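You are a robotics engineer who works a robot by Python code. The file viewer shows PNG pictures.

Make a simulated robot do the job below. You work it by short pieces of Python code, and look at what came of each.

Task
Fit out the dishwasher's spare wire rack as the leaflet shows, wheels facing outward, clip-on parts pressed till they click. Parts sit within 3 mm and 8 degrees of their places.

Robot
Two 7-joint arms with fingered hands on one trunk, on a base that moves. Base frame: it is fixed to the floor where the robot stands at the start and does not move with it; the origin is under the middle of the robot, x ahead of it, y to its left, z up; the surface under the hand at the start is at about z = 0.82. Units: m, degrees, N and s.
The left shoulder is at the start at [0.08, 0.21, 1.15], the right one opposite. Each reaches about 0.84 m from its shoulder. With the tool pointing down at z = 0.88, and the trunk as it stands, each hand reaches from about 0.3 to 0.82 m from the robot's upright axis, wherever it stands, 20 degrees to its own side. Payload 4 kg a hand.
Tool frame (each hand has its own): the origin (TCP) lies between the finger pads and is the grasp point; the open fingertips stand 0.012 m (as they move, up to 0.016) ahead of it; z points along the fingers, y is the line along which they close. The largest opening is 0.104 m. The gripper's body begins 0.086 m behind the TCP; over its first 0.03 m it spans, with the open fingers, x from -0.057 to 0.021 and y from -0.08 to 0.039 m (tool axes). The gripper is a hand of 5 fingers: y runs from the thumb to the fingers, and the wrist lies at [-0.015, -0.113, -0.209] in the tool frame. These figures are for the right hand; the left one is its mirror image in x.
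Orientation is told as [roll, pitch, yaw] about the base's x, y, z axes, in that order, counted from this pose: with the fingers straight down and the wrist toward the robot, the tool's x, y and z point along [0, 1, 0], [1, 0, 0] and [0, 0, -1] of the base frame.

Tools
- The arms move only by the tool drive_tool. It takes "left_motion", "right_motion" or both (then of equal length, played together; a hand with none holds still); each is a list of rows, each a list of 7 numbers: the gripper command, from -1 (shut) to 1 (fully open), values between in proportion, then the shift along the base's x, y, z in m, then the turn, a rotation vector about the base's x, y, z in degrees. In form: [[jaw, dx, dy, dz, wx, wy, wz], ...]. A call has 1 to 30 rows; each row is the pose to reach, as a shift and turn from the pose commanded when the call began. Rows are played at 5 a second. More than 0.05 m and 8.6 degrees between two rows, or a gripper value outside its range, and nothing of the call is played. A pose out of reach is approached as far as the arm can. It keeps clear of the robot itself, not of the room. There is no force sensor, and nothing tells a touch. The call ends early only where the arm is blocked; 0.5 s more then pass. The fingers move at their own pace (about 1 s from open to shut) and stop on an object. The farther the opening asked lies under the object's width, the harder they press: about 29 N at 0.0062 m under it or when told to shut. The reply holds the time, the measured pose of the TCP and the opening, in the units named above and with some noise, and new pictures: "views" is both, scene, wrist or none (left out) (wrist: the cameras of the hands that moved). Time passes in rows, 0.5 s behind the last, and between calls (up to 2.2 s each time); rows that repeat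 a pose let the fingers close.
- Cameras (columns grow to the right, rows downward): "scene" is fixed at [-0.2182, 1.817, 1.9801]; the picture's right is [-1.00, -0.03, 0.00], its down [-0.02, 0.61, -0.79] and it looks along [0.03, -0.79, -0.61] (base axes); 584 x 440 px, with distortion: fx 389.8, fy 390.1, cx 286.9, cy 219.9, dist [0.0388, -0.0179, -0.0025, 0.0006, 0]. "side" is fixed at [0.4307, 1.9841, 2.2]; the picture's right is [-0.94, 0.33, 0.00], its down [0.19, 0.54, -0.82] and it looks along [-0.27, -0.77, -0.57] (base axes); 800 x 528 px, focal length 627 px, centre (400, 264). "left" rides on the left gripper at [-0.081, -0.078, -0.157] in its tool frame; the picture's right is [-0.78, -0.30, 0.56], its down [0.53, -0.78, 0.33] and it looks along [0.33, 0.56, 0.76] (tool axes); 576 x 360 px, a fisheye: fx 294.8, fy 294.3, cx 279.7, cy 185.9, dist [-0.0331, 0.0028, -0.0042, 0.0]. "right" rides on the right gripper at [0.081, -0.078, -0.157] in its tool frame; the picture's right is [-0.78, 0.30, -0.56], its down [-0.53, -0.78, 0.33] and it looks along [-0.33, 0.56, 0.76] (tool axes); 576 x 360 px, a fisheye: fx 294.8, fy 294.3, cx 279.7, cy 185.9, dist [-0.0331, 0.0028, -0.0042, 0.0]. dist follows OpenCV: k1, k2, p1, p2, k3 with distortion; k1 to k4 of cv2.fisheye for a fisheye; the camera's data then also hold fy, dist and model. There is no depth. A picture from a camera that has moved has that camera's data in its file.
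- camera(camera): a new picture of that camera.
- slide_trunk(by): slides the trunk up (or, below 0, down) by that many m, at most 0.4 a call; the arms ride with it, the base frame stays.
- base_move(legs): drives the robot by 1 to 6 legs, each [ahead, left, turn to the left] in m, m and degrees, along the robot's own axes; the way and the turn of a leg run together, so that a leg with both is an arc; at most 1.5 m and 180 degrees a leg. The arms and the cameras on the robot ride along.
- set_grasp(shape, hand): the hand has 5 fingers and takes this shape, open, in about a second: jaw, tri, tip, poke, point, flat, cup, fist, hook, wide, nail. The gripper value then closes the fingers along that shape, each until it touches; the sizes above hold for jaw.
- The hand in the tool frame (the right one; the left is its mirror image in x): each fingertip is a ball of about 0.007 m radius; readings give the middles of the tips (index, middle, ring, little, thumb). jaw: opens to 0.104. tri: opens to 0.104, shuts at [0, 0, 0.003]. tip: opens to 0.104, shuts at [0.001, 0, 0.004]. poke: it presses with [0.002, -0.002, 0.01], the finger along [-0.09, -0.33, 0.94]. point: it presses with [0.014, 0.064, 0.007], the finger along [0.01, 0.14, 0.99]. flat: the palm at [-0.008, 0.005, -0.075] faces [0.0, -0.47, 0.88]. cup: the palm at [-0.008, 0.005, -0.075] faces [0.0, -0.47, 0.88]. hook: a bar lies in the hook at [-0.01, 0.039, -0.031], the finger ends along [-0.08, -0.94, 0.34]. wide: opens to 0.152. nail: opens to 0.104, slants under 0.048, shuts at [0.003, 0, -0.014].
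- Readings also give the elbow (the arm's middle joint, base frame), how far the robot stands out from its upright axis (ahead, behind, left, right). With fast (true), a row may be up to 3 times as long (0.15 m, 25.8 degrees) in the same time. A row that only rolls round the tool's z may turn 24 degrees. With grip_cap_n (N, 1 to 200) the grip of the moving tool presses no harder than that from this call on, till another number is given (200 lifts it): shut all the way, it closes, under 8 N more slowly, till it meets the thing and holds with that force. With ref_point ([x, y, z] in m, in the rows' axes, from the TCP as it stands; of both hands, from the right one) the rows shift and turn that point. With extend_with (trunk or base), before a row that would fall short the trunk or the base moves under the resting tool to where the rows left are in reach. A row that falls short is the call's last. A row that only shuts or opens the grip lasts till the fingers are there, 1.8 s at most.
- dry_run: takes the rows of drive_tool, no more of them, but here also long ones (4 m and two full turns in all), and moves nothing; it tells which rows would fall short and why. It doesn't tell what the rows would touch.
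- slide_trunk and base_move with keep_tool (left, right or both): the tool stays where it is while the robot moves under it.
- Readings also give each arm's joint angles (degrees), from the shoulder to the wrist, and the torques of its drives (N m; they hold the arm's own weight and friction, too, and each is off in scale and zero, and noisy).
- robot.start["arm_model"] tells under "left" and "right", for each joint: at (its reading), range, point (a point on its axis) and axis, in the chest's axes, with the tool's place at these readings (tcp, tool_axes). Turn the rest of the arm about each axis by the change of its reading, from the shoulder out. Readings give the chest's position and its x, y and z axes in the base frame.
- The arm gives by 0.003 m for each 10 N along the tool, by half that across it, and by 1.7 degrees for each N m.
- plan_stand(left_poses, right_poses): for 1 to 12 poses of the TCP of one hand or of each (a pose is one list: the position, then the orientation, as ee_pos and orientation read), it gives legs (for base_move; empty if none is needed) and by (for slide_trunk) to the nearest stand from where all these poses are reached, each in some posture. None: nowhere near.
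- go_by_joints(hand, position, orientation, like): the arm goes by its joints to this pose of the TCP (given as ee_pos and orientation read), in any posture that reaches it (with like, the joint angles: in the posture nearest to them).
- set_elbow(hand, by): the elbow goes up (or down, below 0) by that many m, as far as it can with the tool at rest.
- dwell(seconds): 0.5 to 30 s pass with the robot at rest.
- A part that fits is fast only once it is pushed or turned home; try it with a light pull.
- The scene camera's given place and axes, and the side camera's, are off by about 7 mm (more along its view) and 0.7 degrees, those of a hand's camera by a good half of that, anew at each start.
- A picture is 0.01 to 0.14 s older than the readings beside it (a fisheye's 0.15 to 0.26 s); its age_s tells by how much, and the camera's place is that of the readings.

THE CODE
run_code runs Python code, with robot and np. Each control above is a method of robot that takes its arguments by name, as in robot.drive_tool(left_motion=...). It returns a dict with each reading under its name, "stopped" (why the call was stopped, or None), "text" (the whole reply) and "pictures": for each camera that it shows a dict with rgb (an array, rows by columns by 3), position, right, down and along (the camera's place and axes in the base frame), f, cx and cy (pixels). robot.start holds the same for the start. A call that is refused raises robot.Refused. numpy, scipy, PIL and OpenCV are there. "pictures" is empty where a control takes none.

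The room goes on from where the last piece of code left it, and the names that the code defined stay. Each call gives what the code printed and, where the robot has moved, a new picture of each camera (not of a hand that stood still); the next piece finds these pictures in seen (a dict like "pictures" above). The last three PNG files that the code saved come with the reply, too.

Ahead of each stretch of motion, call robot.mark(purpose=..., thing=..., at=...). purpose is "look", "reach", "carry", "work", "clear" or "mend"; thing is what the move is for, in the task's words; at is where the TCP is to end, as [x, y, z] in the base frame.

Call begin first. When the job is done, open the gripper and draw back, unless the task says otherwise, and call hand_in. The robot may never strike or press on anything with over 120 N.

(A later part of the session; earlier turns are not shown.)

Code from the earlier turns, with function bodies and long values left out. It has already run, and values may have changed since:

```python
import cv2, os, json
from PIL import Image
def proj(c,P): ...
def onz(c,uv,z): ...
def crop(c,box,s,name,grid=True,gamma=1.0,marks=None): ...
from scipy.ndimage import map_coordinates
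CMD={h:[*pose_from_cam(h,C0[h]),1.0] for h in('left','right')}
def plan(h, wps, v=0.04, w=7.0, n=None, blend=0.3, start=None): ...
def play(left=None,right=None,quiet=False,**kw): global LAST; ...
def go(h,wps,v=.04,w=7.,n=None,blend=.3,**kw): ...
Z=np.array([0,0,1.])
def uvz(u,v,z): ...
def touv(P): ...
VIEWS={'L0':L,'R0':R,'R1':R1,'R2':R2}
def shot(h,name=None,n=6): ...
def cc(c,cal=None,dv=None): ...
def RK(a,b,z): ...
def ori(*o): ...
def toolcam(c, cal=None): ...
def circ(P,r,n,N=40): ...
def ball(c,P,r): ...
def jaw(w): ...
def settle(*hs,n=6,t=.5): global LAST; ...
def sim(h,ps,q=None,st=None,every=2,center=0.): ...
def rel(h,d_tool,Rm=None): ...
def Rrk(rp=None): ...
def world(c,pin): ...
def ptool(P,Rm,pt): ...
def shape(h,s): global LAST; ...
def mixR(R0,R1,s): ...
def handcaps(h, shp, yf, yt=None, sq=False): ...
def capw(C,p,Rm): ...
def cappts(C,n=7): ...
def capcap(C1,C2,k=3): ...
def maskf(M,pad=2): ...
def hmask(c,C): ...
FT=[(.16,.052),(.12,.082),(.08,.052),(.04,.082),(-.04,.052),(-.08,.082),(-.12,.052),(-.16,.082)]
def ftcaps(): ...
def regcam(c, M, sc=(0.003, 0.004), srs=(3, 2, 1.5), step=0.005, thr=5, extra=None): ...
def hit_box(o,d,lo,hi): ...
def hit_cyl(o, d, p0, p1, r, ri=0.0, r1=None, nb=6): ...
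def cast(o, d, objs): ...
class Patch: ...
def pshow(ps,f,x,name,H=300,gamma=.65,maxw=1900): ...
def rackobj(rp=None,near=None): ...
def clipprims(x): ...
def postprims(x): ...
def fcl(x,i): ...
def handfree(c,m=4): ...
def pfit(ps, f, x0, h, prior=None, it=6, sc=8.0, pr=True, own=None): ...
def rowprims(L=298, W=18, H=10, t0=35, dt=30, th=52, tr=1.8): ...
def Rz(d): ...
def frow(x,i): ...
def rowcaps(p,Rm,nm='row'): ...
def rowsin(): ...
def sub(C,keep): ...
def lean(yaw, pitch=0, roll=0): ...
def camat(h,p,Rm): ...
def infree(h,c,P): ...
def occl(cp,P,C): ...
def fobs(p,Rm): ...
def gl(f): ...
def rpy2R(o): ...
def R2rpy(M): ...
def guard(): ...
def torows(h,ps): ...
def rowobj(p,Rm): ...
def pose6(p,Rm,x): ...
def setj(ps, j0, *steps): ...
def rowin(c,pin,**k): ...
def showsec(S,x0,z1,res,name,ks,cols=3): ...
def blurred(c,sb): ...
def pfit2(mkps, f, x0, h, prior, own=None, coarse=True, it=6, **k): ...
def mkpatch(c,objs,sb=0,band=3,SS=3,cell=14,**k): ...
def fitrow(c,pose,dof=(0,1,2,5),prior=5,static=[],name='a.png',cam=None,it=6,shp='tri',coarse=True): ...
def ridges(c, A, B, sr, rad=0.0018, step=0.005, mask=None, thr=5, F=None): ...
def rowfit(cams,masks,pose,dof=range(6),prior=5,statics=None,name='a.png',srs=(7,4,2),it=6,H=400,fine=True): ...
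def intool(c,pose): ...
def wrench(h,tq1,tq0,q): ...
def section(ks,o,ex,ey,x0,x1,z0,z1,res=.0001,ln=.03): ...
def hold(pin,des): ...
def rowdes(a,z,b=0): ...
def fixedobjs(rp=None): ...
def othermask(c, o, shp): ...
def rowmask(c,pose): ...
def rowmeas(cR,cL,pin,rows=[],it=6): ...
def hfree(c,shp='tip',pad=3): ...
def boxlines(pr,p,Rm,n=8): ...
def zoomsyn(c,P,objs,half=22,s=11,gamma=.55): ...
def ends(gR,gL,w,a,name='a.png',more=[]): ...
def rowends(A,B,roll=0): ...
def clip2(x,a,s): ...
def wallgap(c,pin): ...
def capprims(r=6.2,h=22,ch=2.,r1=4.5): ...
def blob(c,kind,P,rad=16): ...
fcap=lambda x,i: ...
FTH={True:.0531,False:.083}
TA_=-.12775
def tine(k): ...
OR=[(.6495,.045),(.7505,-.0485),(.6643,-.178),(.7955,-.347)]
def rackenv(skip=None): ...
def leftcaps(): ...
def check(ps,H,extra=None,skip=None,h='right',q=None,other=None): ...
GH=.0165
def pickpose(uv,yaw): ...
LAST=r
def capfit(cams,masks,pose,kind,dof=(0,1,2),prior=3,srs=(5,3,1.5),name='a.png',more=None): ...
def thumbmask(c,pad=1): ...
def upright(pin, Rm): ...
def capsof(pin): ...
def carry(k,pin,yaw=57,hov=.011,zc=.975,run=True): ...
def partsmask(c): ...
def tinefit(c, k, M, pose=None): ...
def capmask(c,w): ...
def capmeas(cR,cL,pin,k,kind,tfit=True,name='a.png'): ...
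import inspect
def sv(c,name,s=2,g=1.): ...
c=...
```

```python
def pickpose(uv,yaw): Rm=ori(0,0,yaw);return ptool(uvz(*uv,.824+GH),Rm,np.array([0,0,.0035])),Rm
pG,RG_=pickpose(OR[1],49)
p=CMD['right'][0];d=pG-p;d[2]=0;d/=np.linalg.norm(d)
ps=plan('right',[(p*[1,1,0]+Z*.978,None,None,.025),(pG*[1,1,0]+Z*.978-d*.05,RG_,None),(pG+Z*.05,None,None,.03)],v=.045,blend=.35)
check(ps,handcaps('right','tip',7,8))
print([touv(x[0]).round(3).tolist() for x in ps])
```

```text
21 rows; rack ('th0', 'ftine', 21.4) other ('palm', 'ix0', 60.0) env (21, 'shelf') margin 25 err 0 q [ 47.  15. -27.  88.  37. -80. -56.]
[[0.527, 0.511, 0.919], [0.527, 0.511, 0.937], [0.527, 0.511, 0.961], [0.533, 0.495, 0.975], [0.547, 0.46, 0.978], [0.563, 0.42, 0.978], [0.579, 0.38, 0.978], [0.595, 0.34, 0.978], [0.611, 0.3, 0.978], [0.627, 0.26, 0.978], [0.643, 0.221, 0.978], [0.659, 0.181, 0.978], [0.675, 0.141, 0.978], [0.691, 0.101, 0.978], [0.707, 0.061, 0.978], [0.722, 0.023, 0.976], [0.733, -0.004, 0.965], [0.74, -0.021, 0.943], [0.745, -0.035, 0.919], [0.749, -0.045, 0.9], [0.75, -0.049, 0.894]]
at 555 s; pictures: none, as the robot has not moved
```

```python
ps=plan('right',[(p*[1,1,0]+Z*.976,None,None,.025),(uvz(.68,.05,.974),RG_,None),(pG+Z*.05,None,None,.035)],v=.045,blend=.35)
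check(ps,handcaps('right','tip',7,8))
robot.mark(purpose='reach',thing='orange cap',at=pG.tolist())
play(right=ps);shape('right','tri');c=settle('right');sv(c,'a.png')
```

```text
20 rows; rack ('th0', 'ftine', 21.5) other ('palm', 'ix0', 60.0) env (49, 'shelf') margin 27 err 0 q [ 40.  14. -18.  88.  35. -81. -57.]
right t 560.5 pos [0.7394, -0.1303, 0.8938] [0.2, -0.1, 42.9] err mm [-1.5 -0.9 -0.2] deg [0.2 0.1 0.1] w 0.0 q [28.8, 13.0, -4.6, 88.9, 33.2, -82.9, -59.3]
shot R133
  right act-cmd [ 0.6 -1.6  1.8] [0.09 0.02 0.06] read-cmd [-1.5 -0.8 -0.2] w 0.0981 tips [[8.1, 57.9, 3.2], [-9.3, 58.8, 4.2], [0.2, -59.5, 0.9]]
at 562 s; pictures: scene, right, side, a.png
```

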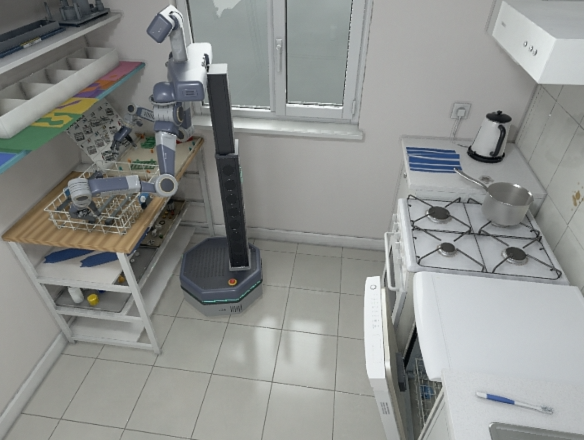

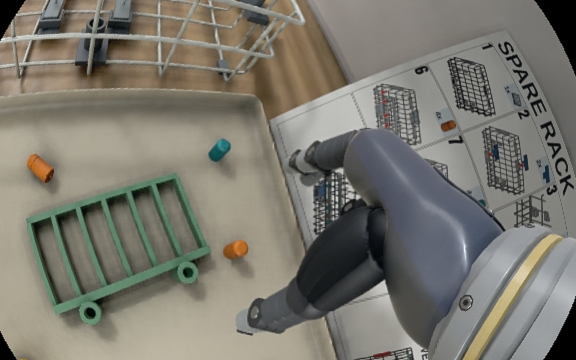

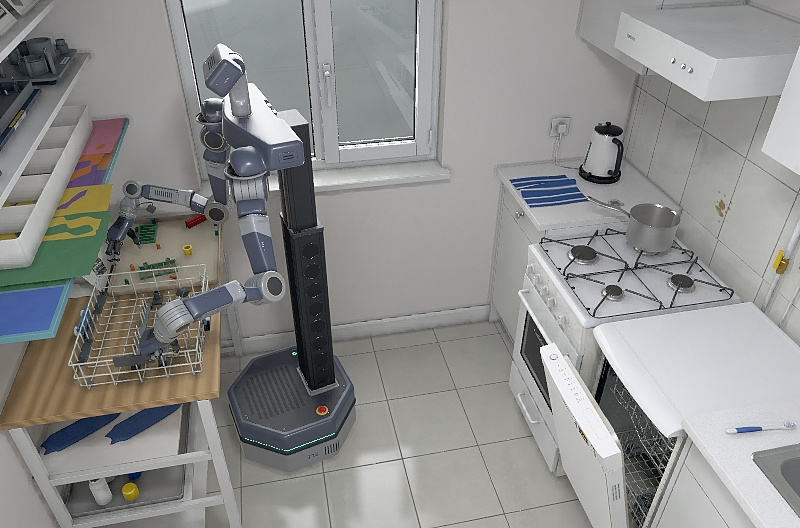

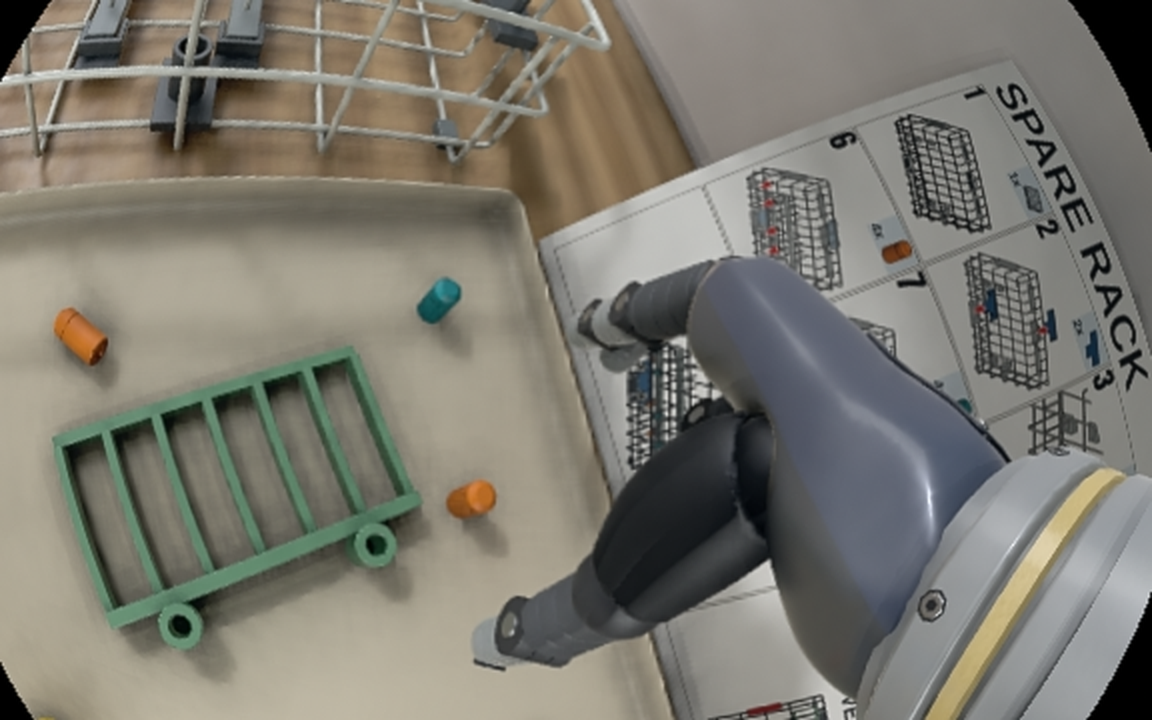

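```python
g=regcam(c,hfree(c,'tri')[1]|partsmask(cc(c)));print(g['x'])
c0=cc(c);c0['pose']=c['pose']
w=capfit([c0],[None],(uvz(*OR[1],.824),np.eye(3)),'orange',dof=(0,1),prior=4,name='a.png');print(touv(w[0]),touv(w[0]+c['read'][0]-c['pose'][0]))
wg=capfit([g],[None],(uvz(*OR[1],.824),np.eye(3)),'orange',dof=(0,1),prior=4,name='c.png');print(touv(wg[0]))
crop(c0,[15,140,70,195],12,'b.png')
print(touv(onz(c0,[[33,160],[48,176]],.8305)))
```

```text
fitrack n 177 med 0.22 uvz [0.6472 0.3457 0.8303] yaw -8.14 []
reg R133 269 shift(a,b,z) [-1.2  0.8 -1.9] [ 0.13  0.03 -0.05]
[-0.00109112  0.00094771 -0.00193387  0.00228483  0.00018028 -0.00084187]
fit n [110] med 0.09 d mm [-1.7 -0.3  0. ] deg [0. 0. 0.] sd [0.08 0.04]
[ 0.74887156 -0.04902345  0.824     ] [ 0.74678717 -0.04846165  0.82195281]
fit n [110] med 0.11 d mm [-3.8  0.8  0. ] deg [0. 0. 0.] sd [0.08 0.04]
[ 0.74665634 -0.04816142  0.824     ]
[[0.59216154 0.04619148 0.8305    ]
 [0.60575643 0.03152694 0.8305    ]]
at 562 s; pictures: a.png, c.png, b.png
```

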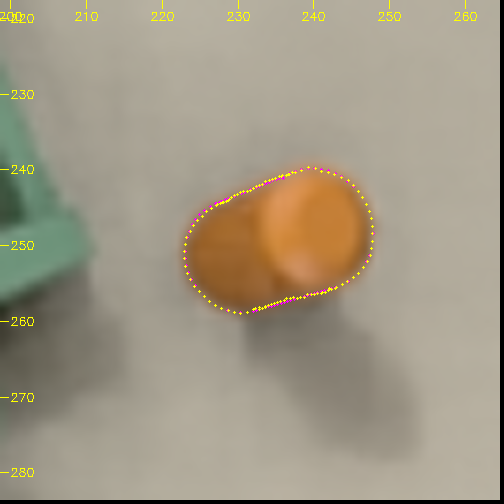

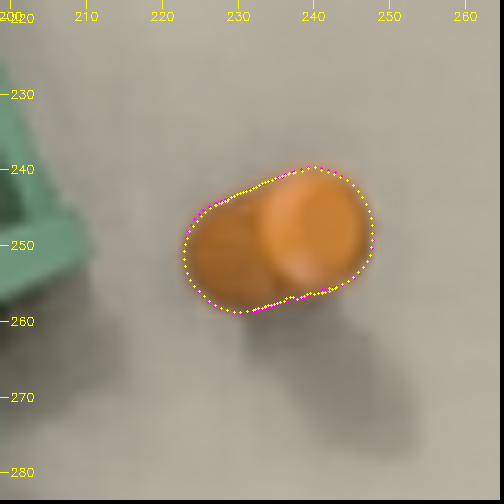

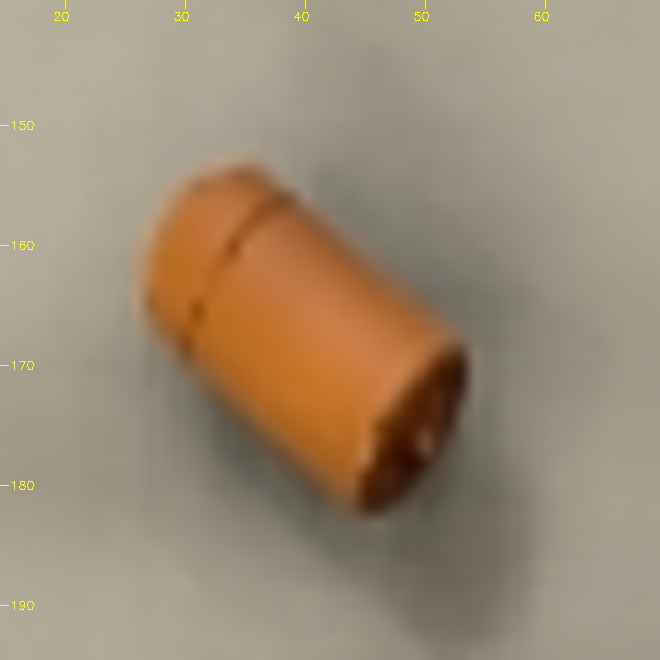

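```python
FALLEN=(np.array([.597,.0395]),-47.)
CT3=np.array([-.0004,.0012,.0035])
def pickpose(uv,yaw): Rm=ori(0,0,yaw);return ptool(uvz(*uv,.824+GH),Rm,CT3),Rm
OR[1]=(.7467,-.0483)
pG,RG_=pickpose(OR[1],49)
ps=setj(plan('right',[(pG+Z*.03,None,None,.012),(pG,None,None,.014)]),1,(0,jaw(.024)))
print(len(ps))
robot.mark(purpose='reach',thing='orange cap',at=pG.tolist())
play(right=ps,grip_cap_n=5);c=settle('right');sv(c,'b.png')
def thumbmask(c,pad=1):
    t=c['tips'];C=handcaps(c['hand'],'tip',abs(t[0][1])*1e3,abs(t[4][1])*1e3);C=sub(C,lambda i:C[0][i].startswith('th'));return maskf(hmask(c,C),pad)
pin=capfit([toolcam(c)],[thumbmask(c)],(CT3+[0,0,GH],np.diag([1.,-1,-1])),'orange',dof=(0,1,2),prior=[3,3,.7]);print(pin[0]*1e3)
```

```text
6
right t 563.8 pos [0.7335, -0.1287, 0.8435] [0.2, 0.0, 42.9] err mm [-2.4  0.6 -0.5] deg [0.1 0.1 0.1] w 0.0262 q [28.6, 10.3, -4.4, 82.2, 34.0, -75.1, -64.7]
shot R134
  right act-cmd [-0.  -0.4  0.8] [0.13 0.02 0.1 ] read-cmd [-2.4  0.2 -0.2] w 0.0221 tips [[9.9, 18.6, 5.0], [-9.2, 19.0, 3.1], [0.0, -20.1, 2.8]]
fit n [108] med 0.17 d mm [-0.9  0.7  0.2] deg [0. 0. 0.] sd [0.26 0.27 0.52]
[-1.29557915  1.88800442 20.20552998]
at 564 s; pictures: scene, right, side, b.png, a.png
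```

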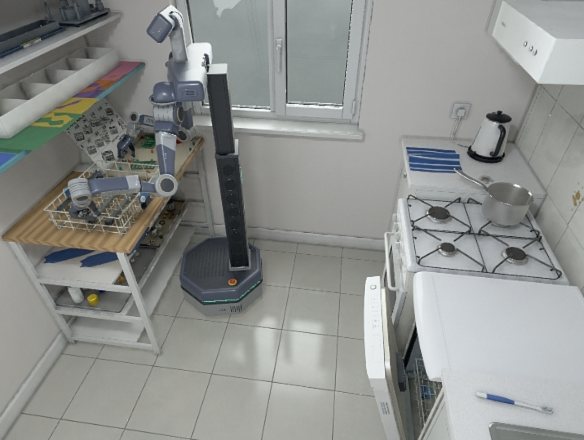

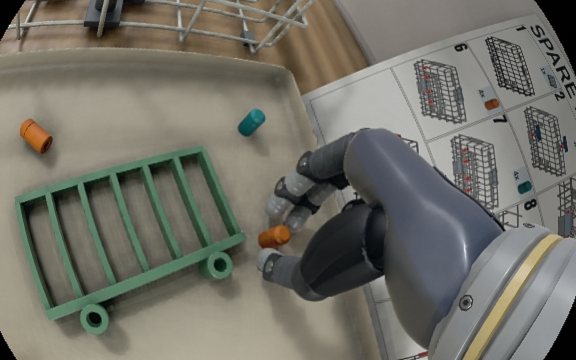

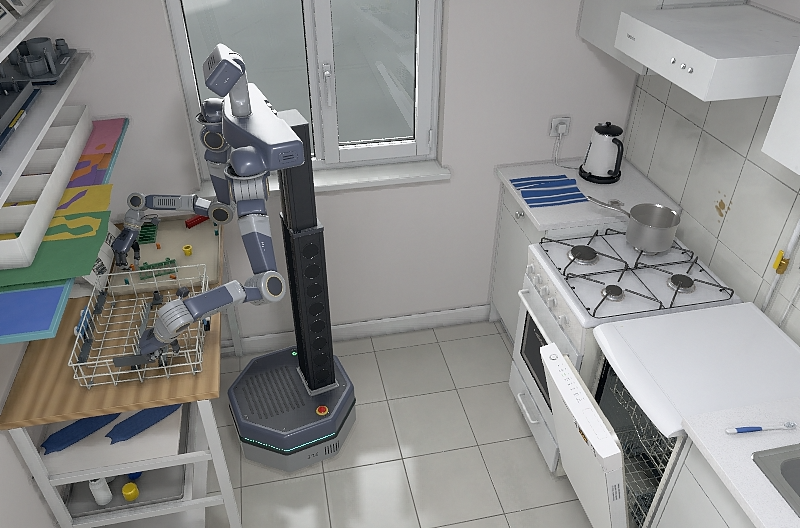

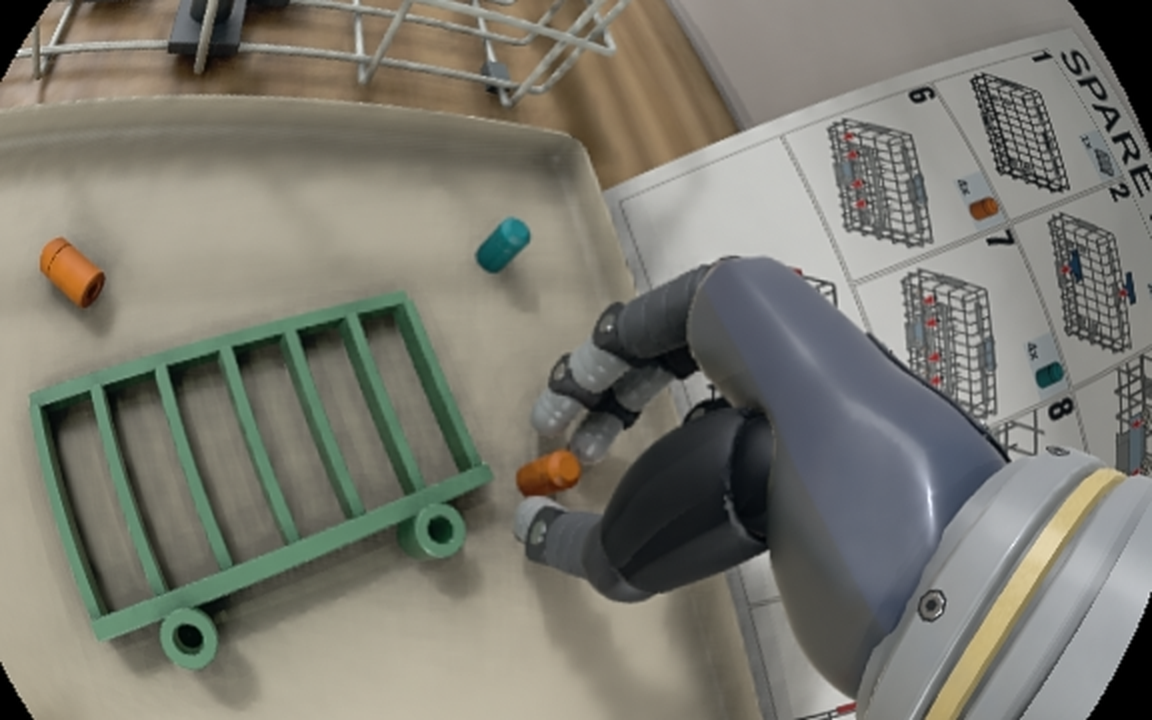

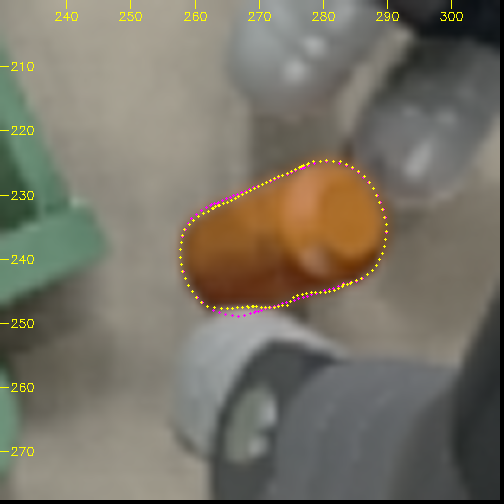

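```python
p1=rel('right',[-.0015,.0006,0]);R1=CMD['right'][1]
play(right=[[p1,R1,jaw(.024)],[p1,R1,-1]],grip_cap_n=5)
c=settle('right')
pin=capfit([toolcam(c)],[thumbmask(c)],(CT3+[0,0,GH],np.diag([1.,-1,-1])),'orange',dof=range(5),prior=[2,2,.7,3,3]);print(pin[0]*1e3,np.degrees(pin[1][:,2]))
crop(c,[230,185,330,285],8,'b.png')
```

```text
right t 565.6 pos [0.7361, -0.1313, 0.8439] [0.2, 0.0, 42.9] err mm [-1.3 -1.3 -0.1] deg [0.1 0.1 0.1] w 0.0026 q [28.7, 10.6, -4.4, 82.0, 34.0, -75.2, -64.7]
shot R135
  right act-cmd [ 0.2 -1.   0.2] [0.19 0.06 0.14] read-cmd [-1.4 -1.3 -0.1] w 0.0027 tips [[9.2, 7.7, 4.8], [-8.8, 8.0, 4.1], [-0.6, -11.7, 3.2]]
fit n [73] med 0.12 d mm [ 0.1 -0.3  0.4] deg [ 3.6 -1.3  0. ] sd [ 0.51  0.56  1.04 16.69 12.88]
[-0.56136749  0.12350549 20.41998697] [  1.3345195    3.63037783 -57.16507469]
at 566 s; pictures: scene, right, side, a.png, b.png
```

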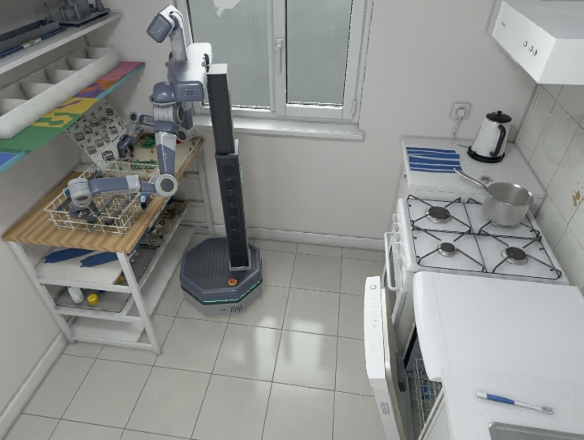

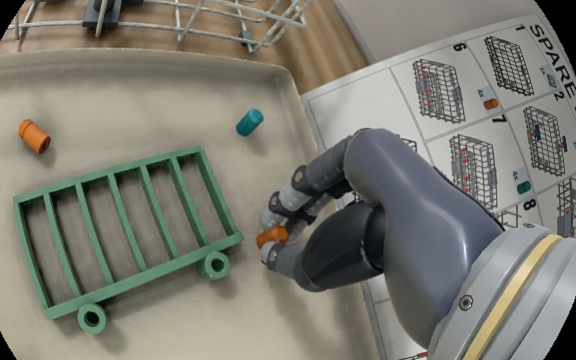

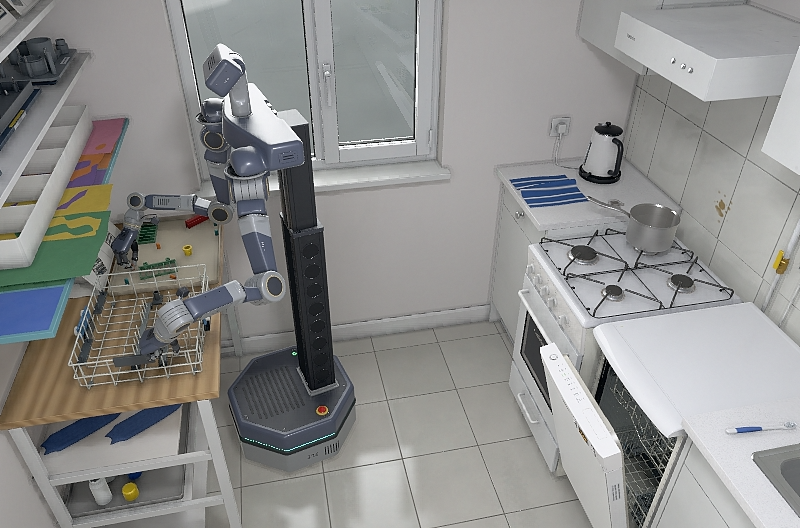

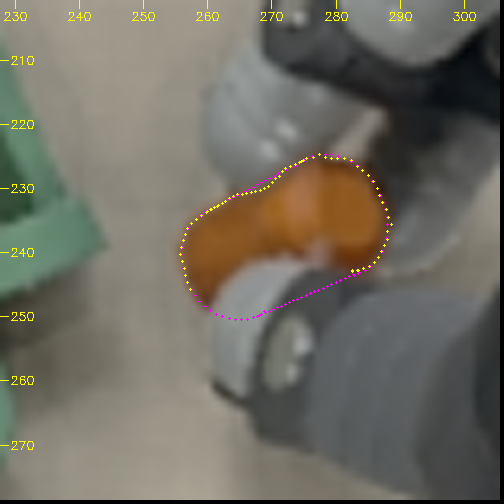

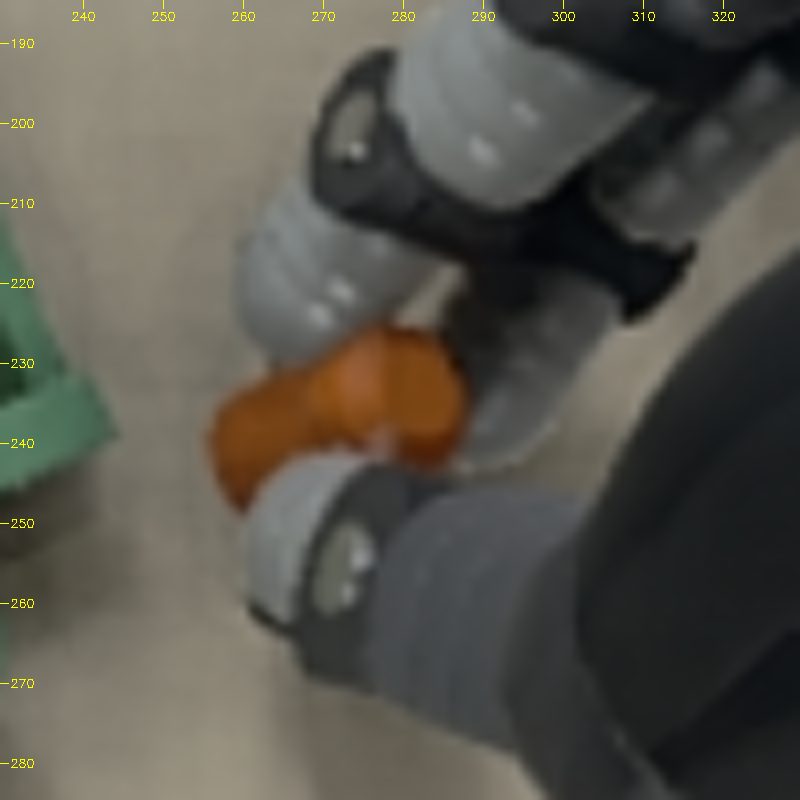

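```python
robot.mark(purpose='carry',thing='orange cap',at=RK(*tine(0)).tolist())
go('right',[(CMD['right'][0]+Z*.02,None,None)],v=.009)
c=settle('right')
def fingmask(c,shp='tri',pad=1):
    t=c['tips']*1e3;C=handcaps(c['hand'],shp,abs(t[0][1]),abs(t[4][1]));C=sub(C,lambda i:C[0][i].startswith('th') or C[0][i].startswith('ix0'));return maskf(hmask(c,C),pad)
pin=capfit([toolcam(c)],[fingmask(c)],pin,'orange',dof=range(5),prior=[2,2,.7,3,3]);print(pin[0]*1e3,np.degrees(pin[1][:,2]))
crop(c,[230,185,330,285],8,'b.png')
```

```text
right t 567.2 pos [0.7362, -0.1301, 0.865] [0.2, 0.0, 42.9] err mm [-1.2 -0.1  1. ] deg [0.1 0.1 0.1] w 0.0028 q [28.6, 11.2, -4.4, 85.1, 33.5, -78.3, -62.5]
shot R136
  right act-cmd [ 0.6 -0.6  1. ] [ 0.19 -0.08  0.08] read-cmd [-1.2 -0.3  0.9] w 0.0026 tips [[10.0, 8.3, 5.0], [-8.8, 8.0, 4.1], [0.4, -10.6, 3.1]]
fit n [42] med 0.09 d mm [ 0.2  0.1 -0.1] deg [0.4 1.8 0. ] sd [ 0.36  0.38  0.7  17.83 13.19]
[ 0.01577063  0.13962377 20.29720141] [ -0.47755164   4.00442843 -57.15367746]
at 568 s; pictures: scene, right, side, a.png, b.png
```

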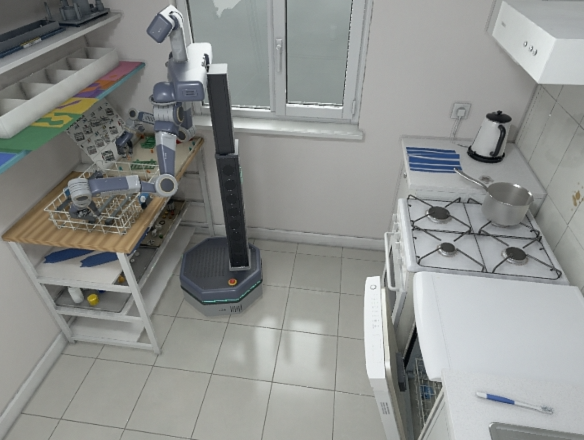

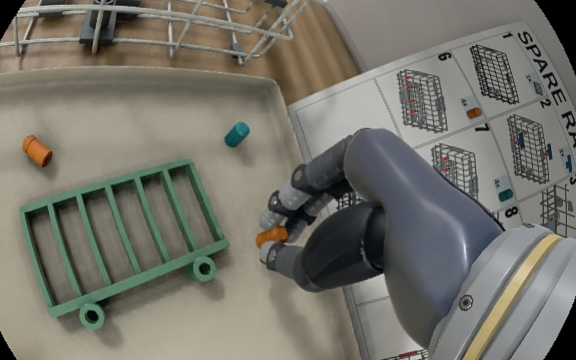

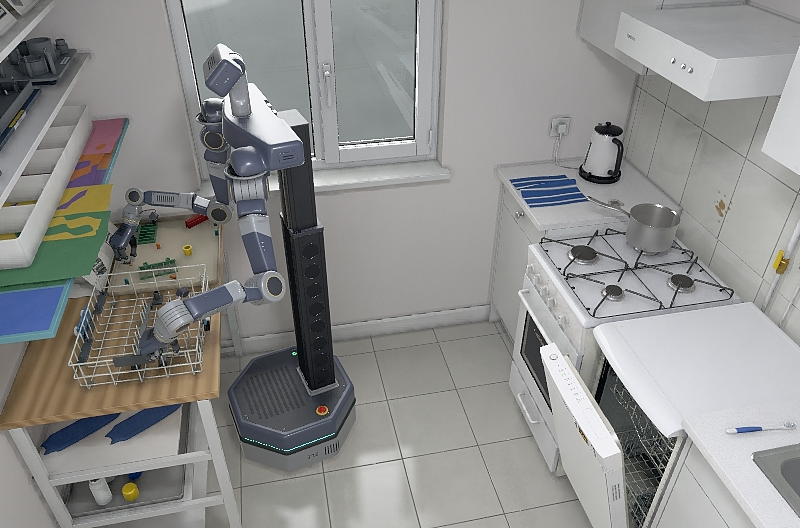

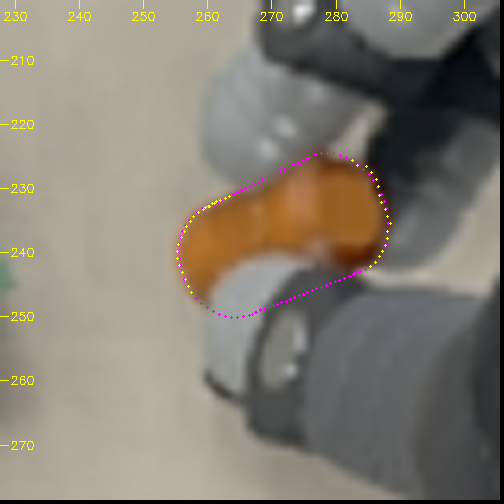

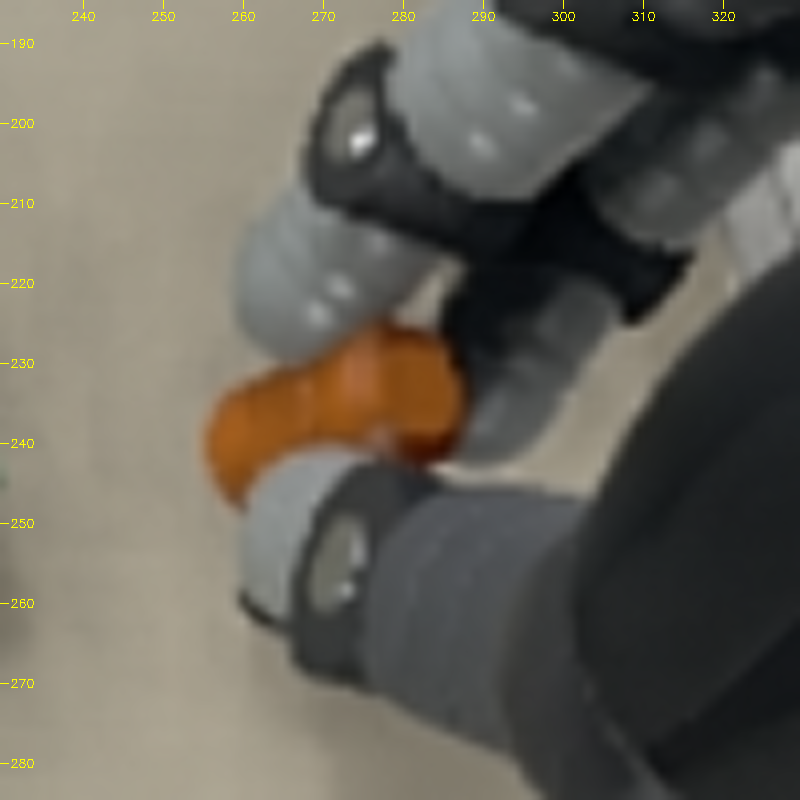

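```python
def carry(k,pin,yaw=57,hov=.005,zc=.978,run=True,via=None,lift=.02):
    p=CMD['right'][0];Rm=upright(pin,lean(yaw));pT=RK(*(tine(k)+[0,0,hov]))-Rm@pin[0];pv=uvz(min(touv(p)[0],.67),.045,zc-.004) if via is None else via
    ps=plan('right',([(p+Z*lift,None,None,.016)] if lift else [])+[(pv,mixR(CMD['right'][1],Rm,.7),None,.04),(pT*[1,1,0]+Z*zc,Rm,None),(pT,None,None,.02)],v=.042,w=7.5,blend=.3)
    check(ps,handcaps('right','tri',8,11),capsof(pin),skip=k)
    if run:
        robot.mark(purpose='carry',thing=('orange' if FT[k][1]<.06 else 'teal')+' cap',at=(pT-Z*(hov+.015)).tolist());play(right=ps)
    return ps
ps=carry(0,pin,57,run=False);print([touv(x[0]).round(3).tolist() for x in ps])
```

```text
23 rows; rack ('th1', 'ftine', 13.2) other ('ix2', 'ix0', 61.5) env (26, 'table') margin 27 err 0 q [-46.  47. -45.  50.   3. -56.  45.]
[[0.747, -0.049, 0.868], [0.747, -0.049, 0.879], [0.733, -0.033, 0.9], [0.714, -0.009, 0.923], [0.694, 0.015, 0.946], [0.676, 0.042, 0.964], [0.661, 0.075, 0.973], [0.649, 0.113, 0.975], [0.637, 0.151, 0.975], [0.624, 0.19, 0.975], [0.612, 0.228, 0.976], [0.6, 0.267, 0.976], [0.588, 0.305, 0.976], [0.576, 0.344, 0.977], [0.564, 0.382, 0.977], [0.551, 0.421, 0.977], [0.539, 0.459, 0.978], [0.529, 0.492, 0.975], [0.524, 0.508, 0.964], [0.523, 0.51, 0.946], [0.523, 0.51, 0.926], [0.523, 0.51, 0.912], [0.523, 0.51, 0.907]]
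at 568 s; pictures: none, as the robot has not moved
```

```python
ps=carry(0,pin,57);cR,cL=settle('right','left')
t=RK(*tine(0));ml=[np.array([t,t-Z*.04]),circ(t,.0021,Z,24)]
def cbox(c,P,r=.035):
    q=proj(c,P).round().astype(int);hw=int(r*c['f']/np.linalg.norm(P-c['position']));return [max(q[0]-hw,0),max(q[1]-hw,0),min(q[0]+hw,576),min(q[1]+hw,360)],800/(2*hw)
for c_,n in((cR,'a.png'),(cL,'b.png')): b,s=cbox(cc(c_),t);crop(cc(c_),b,s,n,marks=ml,gamma=.8)
```

```text
23 rows; rack ('th1', 'ftine', 13.2) other ('ix2', 'ix0', 61.5) env (26, 'table') margin 27 err 0 q [-46.  47. -45.  50.   3. -56.  45.]
right t 573.2 pos [0.5737, 0.4527, 0.9069] [-0.4, -3.9, 48.6] err mm [-1.7  2.5 -0.2] deg [-0.   0.1 -0.2] w 0.0019 q [-48.3, 45.7, -39.4, 50.1, -0.2, -56.5, 43.6]
shot R137
  right act-cmd [-0.4  2.8  0.9] [-0.05 -0.03 -0.24] read-cmd [-1.7  2.5 -0.1] w 0.0019 tips [[8.8, 7.8, 3.6], [-8.2, 8.0, 3.6], [0.6, -10.8, 4.7]]
shot L117
  left act-cmd [-1.   0.2 -0.9] [-0.32 -0.07  0.27] read-cmd [ 0.1  0.3 -0.5] w 0.0379 tips [[0.2, 25.2, 3.7], [8.8, -3.1, -47.3], [0.5, -26.0, 3.1]]
at 574 s; pictures: scene, right, side, a.png, b.png
```

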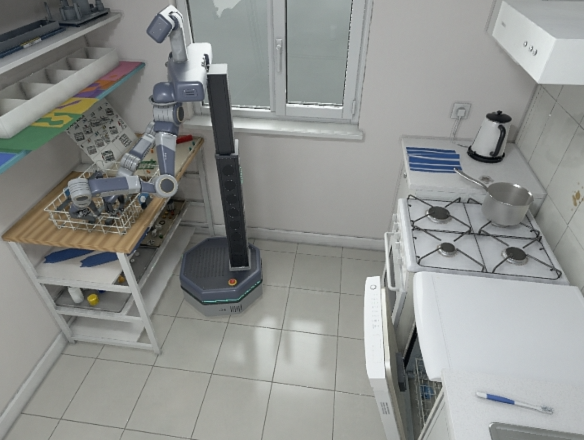

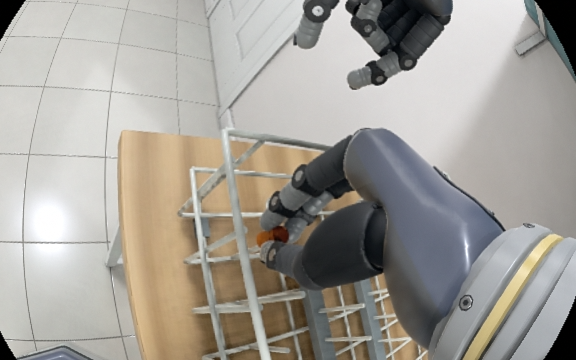

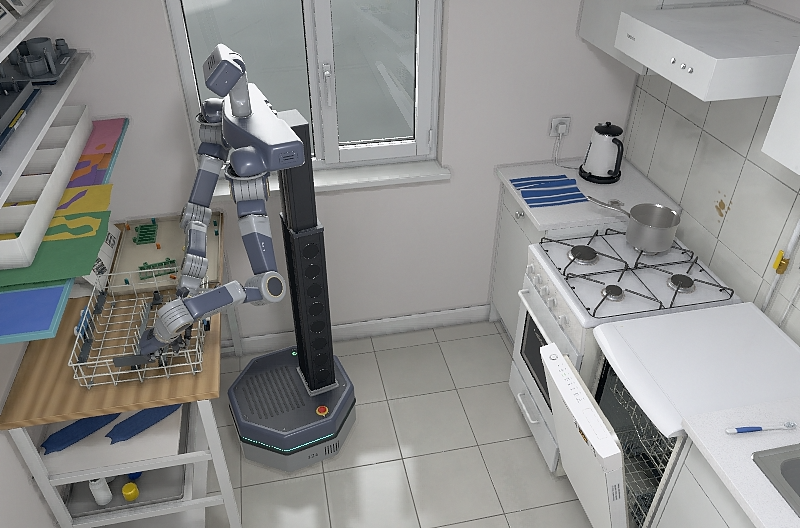

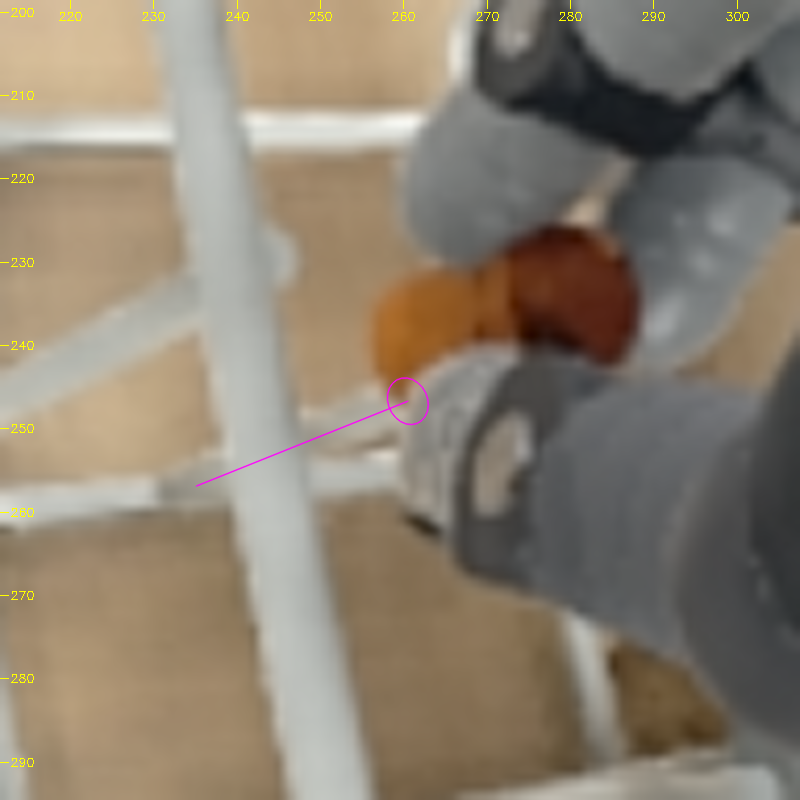

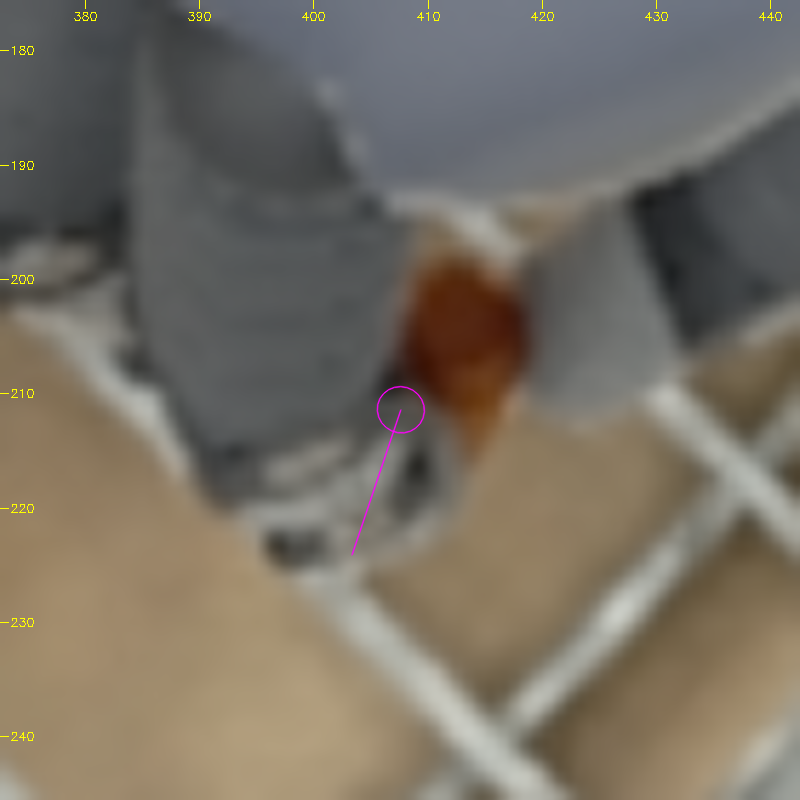

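```python
def othermask(c,o,shp):
    t=o['tips'];C=capw(handcaps(o['hand'],shp,abs(t[0][1])*1e3,abs(t[4][1])*1e3),*o['pose']);M=np.zeros((360,576),np.uint8);P,r,ix=cappts(C,12)
    for p,rr in zip(P,r):
        if (p-c['position'])@c['along']>.02: cv2.fillPoly(M,[np.round(proj(c,ball(c,p,rr))).astype(np.int32)],1)
    return M
MR=hfree(cR,'tri')[1];gR=regcam(cR,MR|partsmask(cc(cR)))
pin1=capfit([toolcam(cR)],[fingmask(cR)],pin,'orange',dof=range(5),prior=[2,2,.5,3,3],srs=(3,1.5),name='c.png');print(pin1[0]*1e3,np.degrees(pin1[1][:,2]))
w=world(gR,pin1);ML=hfree(cL,'tip')[1];MO=othermask(cc(cL),gR,'tri');gL=regcam(cL,ML|MO|partsmask(cc(cL)))
print('foot-top',((w[0]-t)@Rrk()*1e3).round(2),'tilt',np.degrees(w[1][:,2]@Rrk())[:2].round(1))
def capmarks(w): return [circ(w[0]+w[1][:,2]*z,r,w[1][:,2],24) for z,r in((0,.00645),(.0206,.00645),(.0228,.0041))]
def tinemarks(k): t=RK(*tine(k));return [np.array([t,t-Z*.045]),circ(t,.0021,Z,24)]
for c_,n in((gR,'a.png'),(gL,'b.png')): b,s=cbox(c_,t,.03);crop(c_,b,s,n,marks=tinemarks(0)+capmarks(w),gamma=.7)
```

```text
fitrack n 64 med 0.18 uvz [0.6487 0.3475 0.8314] yaw -8.29 []
reg R137 132 shift(a,b,z) [-2.1 -0.7 -2.4] [-0.18  0.24  0.04]
fit n [39] med 0.09 d mm [-0.3  0.1  0. ] deg [-3.3 -1.   0. ] sd [ 0.26  0.3   0.49 19.75 11.38]
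[-0.48792284  0.91716421 20.36043158] [  0.47647844   0.69038127 -57.28963861]
fitrack n 438 med 0.11 uvz [0.6462 0.3471 0.8294] yaw -8.31 []
reg L117 740 shift(a,b,z) [-0.4 -0.6 -0.7] [ 0.07 -0.1   0.11]
foot-top [-2.11  2.35  3.52] tilt [-2.4 -2. ]
at 574 s; pictures: c.png, a.png, b.png
```

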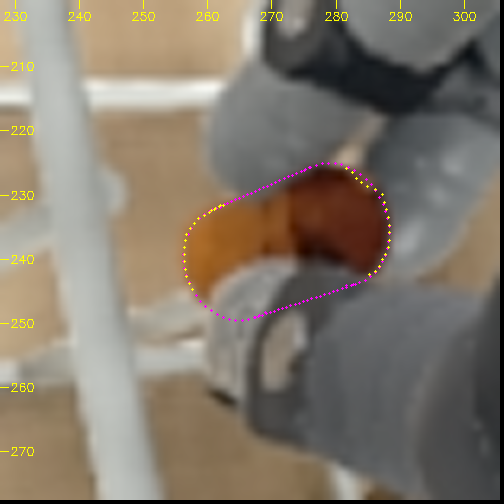

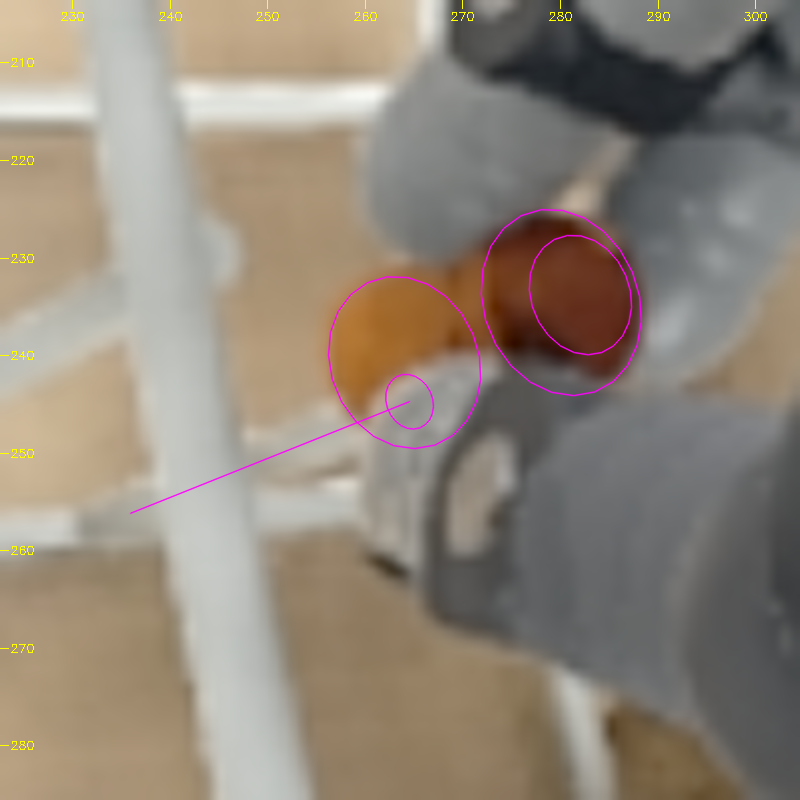

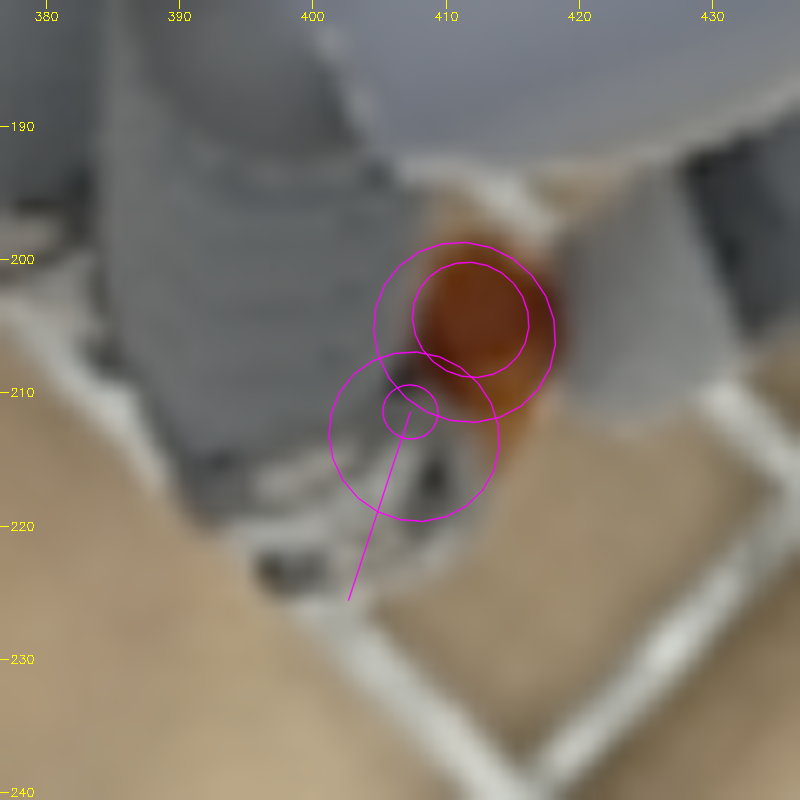

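```python
T=[]
for k in('R133','R134','R135','R136'):
    c_=cc(k);q=proj(c_,uvz(.603,.033,.8305)).round().astype(int);T.append(crop(c_,[q[0]-18,q[1]-18,q[0]+14,q[1]+14],14,'a.png',gamma=.55))
Image.fromarray(np.vstack([np.hstack(T[:2]),np.hstack(T[2:])])).save('a.png')
```

```text
at 574 s; pictures: a.png
```

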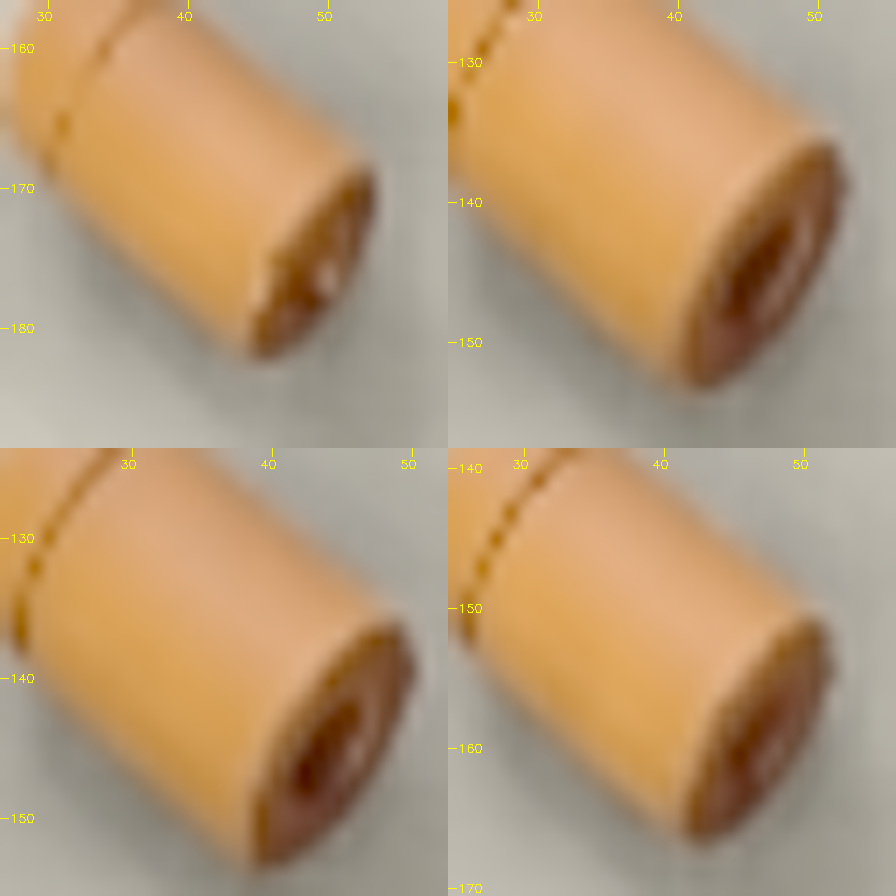

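```python
def tineoff(c,k,M=None,z0=.002,z1=.03,pr=True):
    # sideways offset (mm) of the tine in the picture against the model; the mask hides what covers it
    t=RK(*tine(k));d=t-c['position'];e=np.cross(d,Z);e/=np.linalg.norm(e);im=np.asarray(c['rgb'],np.float32);wh=im[...,2]/(im[...,0]+10);s=np.arange(-5,5.01,.2);out=[]
    for z in np.arange(z0,z1,.001):
        uv=proj(c,t-Z*z+s[:,None]*1e-3*e)
        if M is not None and M[np.clip(uv[8:-8,1].round().astype(int),0,359),np.clip(uv[8:-8,0].round().astype(int),0,575)].any(): continue
        f=map_coordinates(wh,[uv[:,1],uv[:,0]],order=1);lo=max(f[:5].mean(),f[-5:].mean());hi=f[13:-13].max()
        if hi-lo<.12: continue
        i=13+f[13:-13].argmax();l=(f[:5].mean()+hi)/2;r=(f[-5:].mean()+hi)/2;a=i;b=i
        while a>0 and f[a]>l:a-=1
        while b<len(s)-1 and f[b]>r:b+=1
        xa=np.interp(l,[f[a],f[a+1]],[s[a],s[a+1]]);xb=np.interp(r,[f[b],f[b-1]],[s[b],s[b-1]])
        if 3<xb-xa<5.6: out.append((z*1e3,(xa+xb)/2,xb-xa))
    out=np.array(out).reshape(-1,3)
    if pr: print('  tine',c['name'],out.round(1).tolist(),'e',(e@Rrk())[:2].round(2))
    return (np.median(out[:,1])*1e-3*e if len(out)>1 else np.zeros(3))
def shifted(c,s): o=dict(c);o['position']=c['position']+s;o['pose']=(c['pose'][0]+s,c['pose'][1]);return o
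s=tineoff(gR,0,capmask(gR,w));g2=shifted(gR,-s);w=world(g2,pin1)
print('foot-top',((w[0]-t)@Rrk()*1e3).round(2))
CL=capw(handcaps('right','tri',8,11),*gR['pose'])
w2=capfit([g2,gL],[fingmask(cR),lambda uv,P:(uv[:,0]>410)&(uv[:,1]<216)],w,'orange',dof=range(5),prior=[2,2,.7,3,3],srs=(2.5,1.5),name='a.png',more=tinemarks(0))
print('foot-top',((w2[0]-t)@Rrk()*1e3).round(2),'tilt',np.degrees(w2[1][:,2]@Rrk())[:2].round(1))
```

```text
tine R137 [] e [ 0.24 -0.97]
foot-top [-2.11  2.35  3.52]
fit n [39, 35] med 0.17 d mm [-0.2 -0.2  0.3] deg [ 1.1 -0.4  0. ] sd [ 0.12  0.09  0.19 10.87 11.01]
foot-top [-2.27  2.34  3.82] tilt [-2.7 -3.2]
at 574 s; pictures: a.png
```

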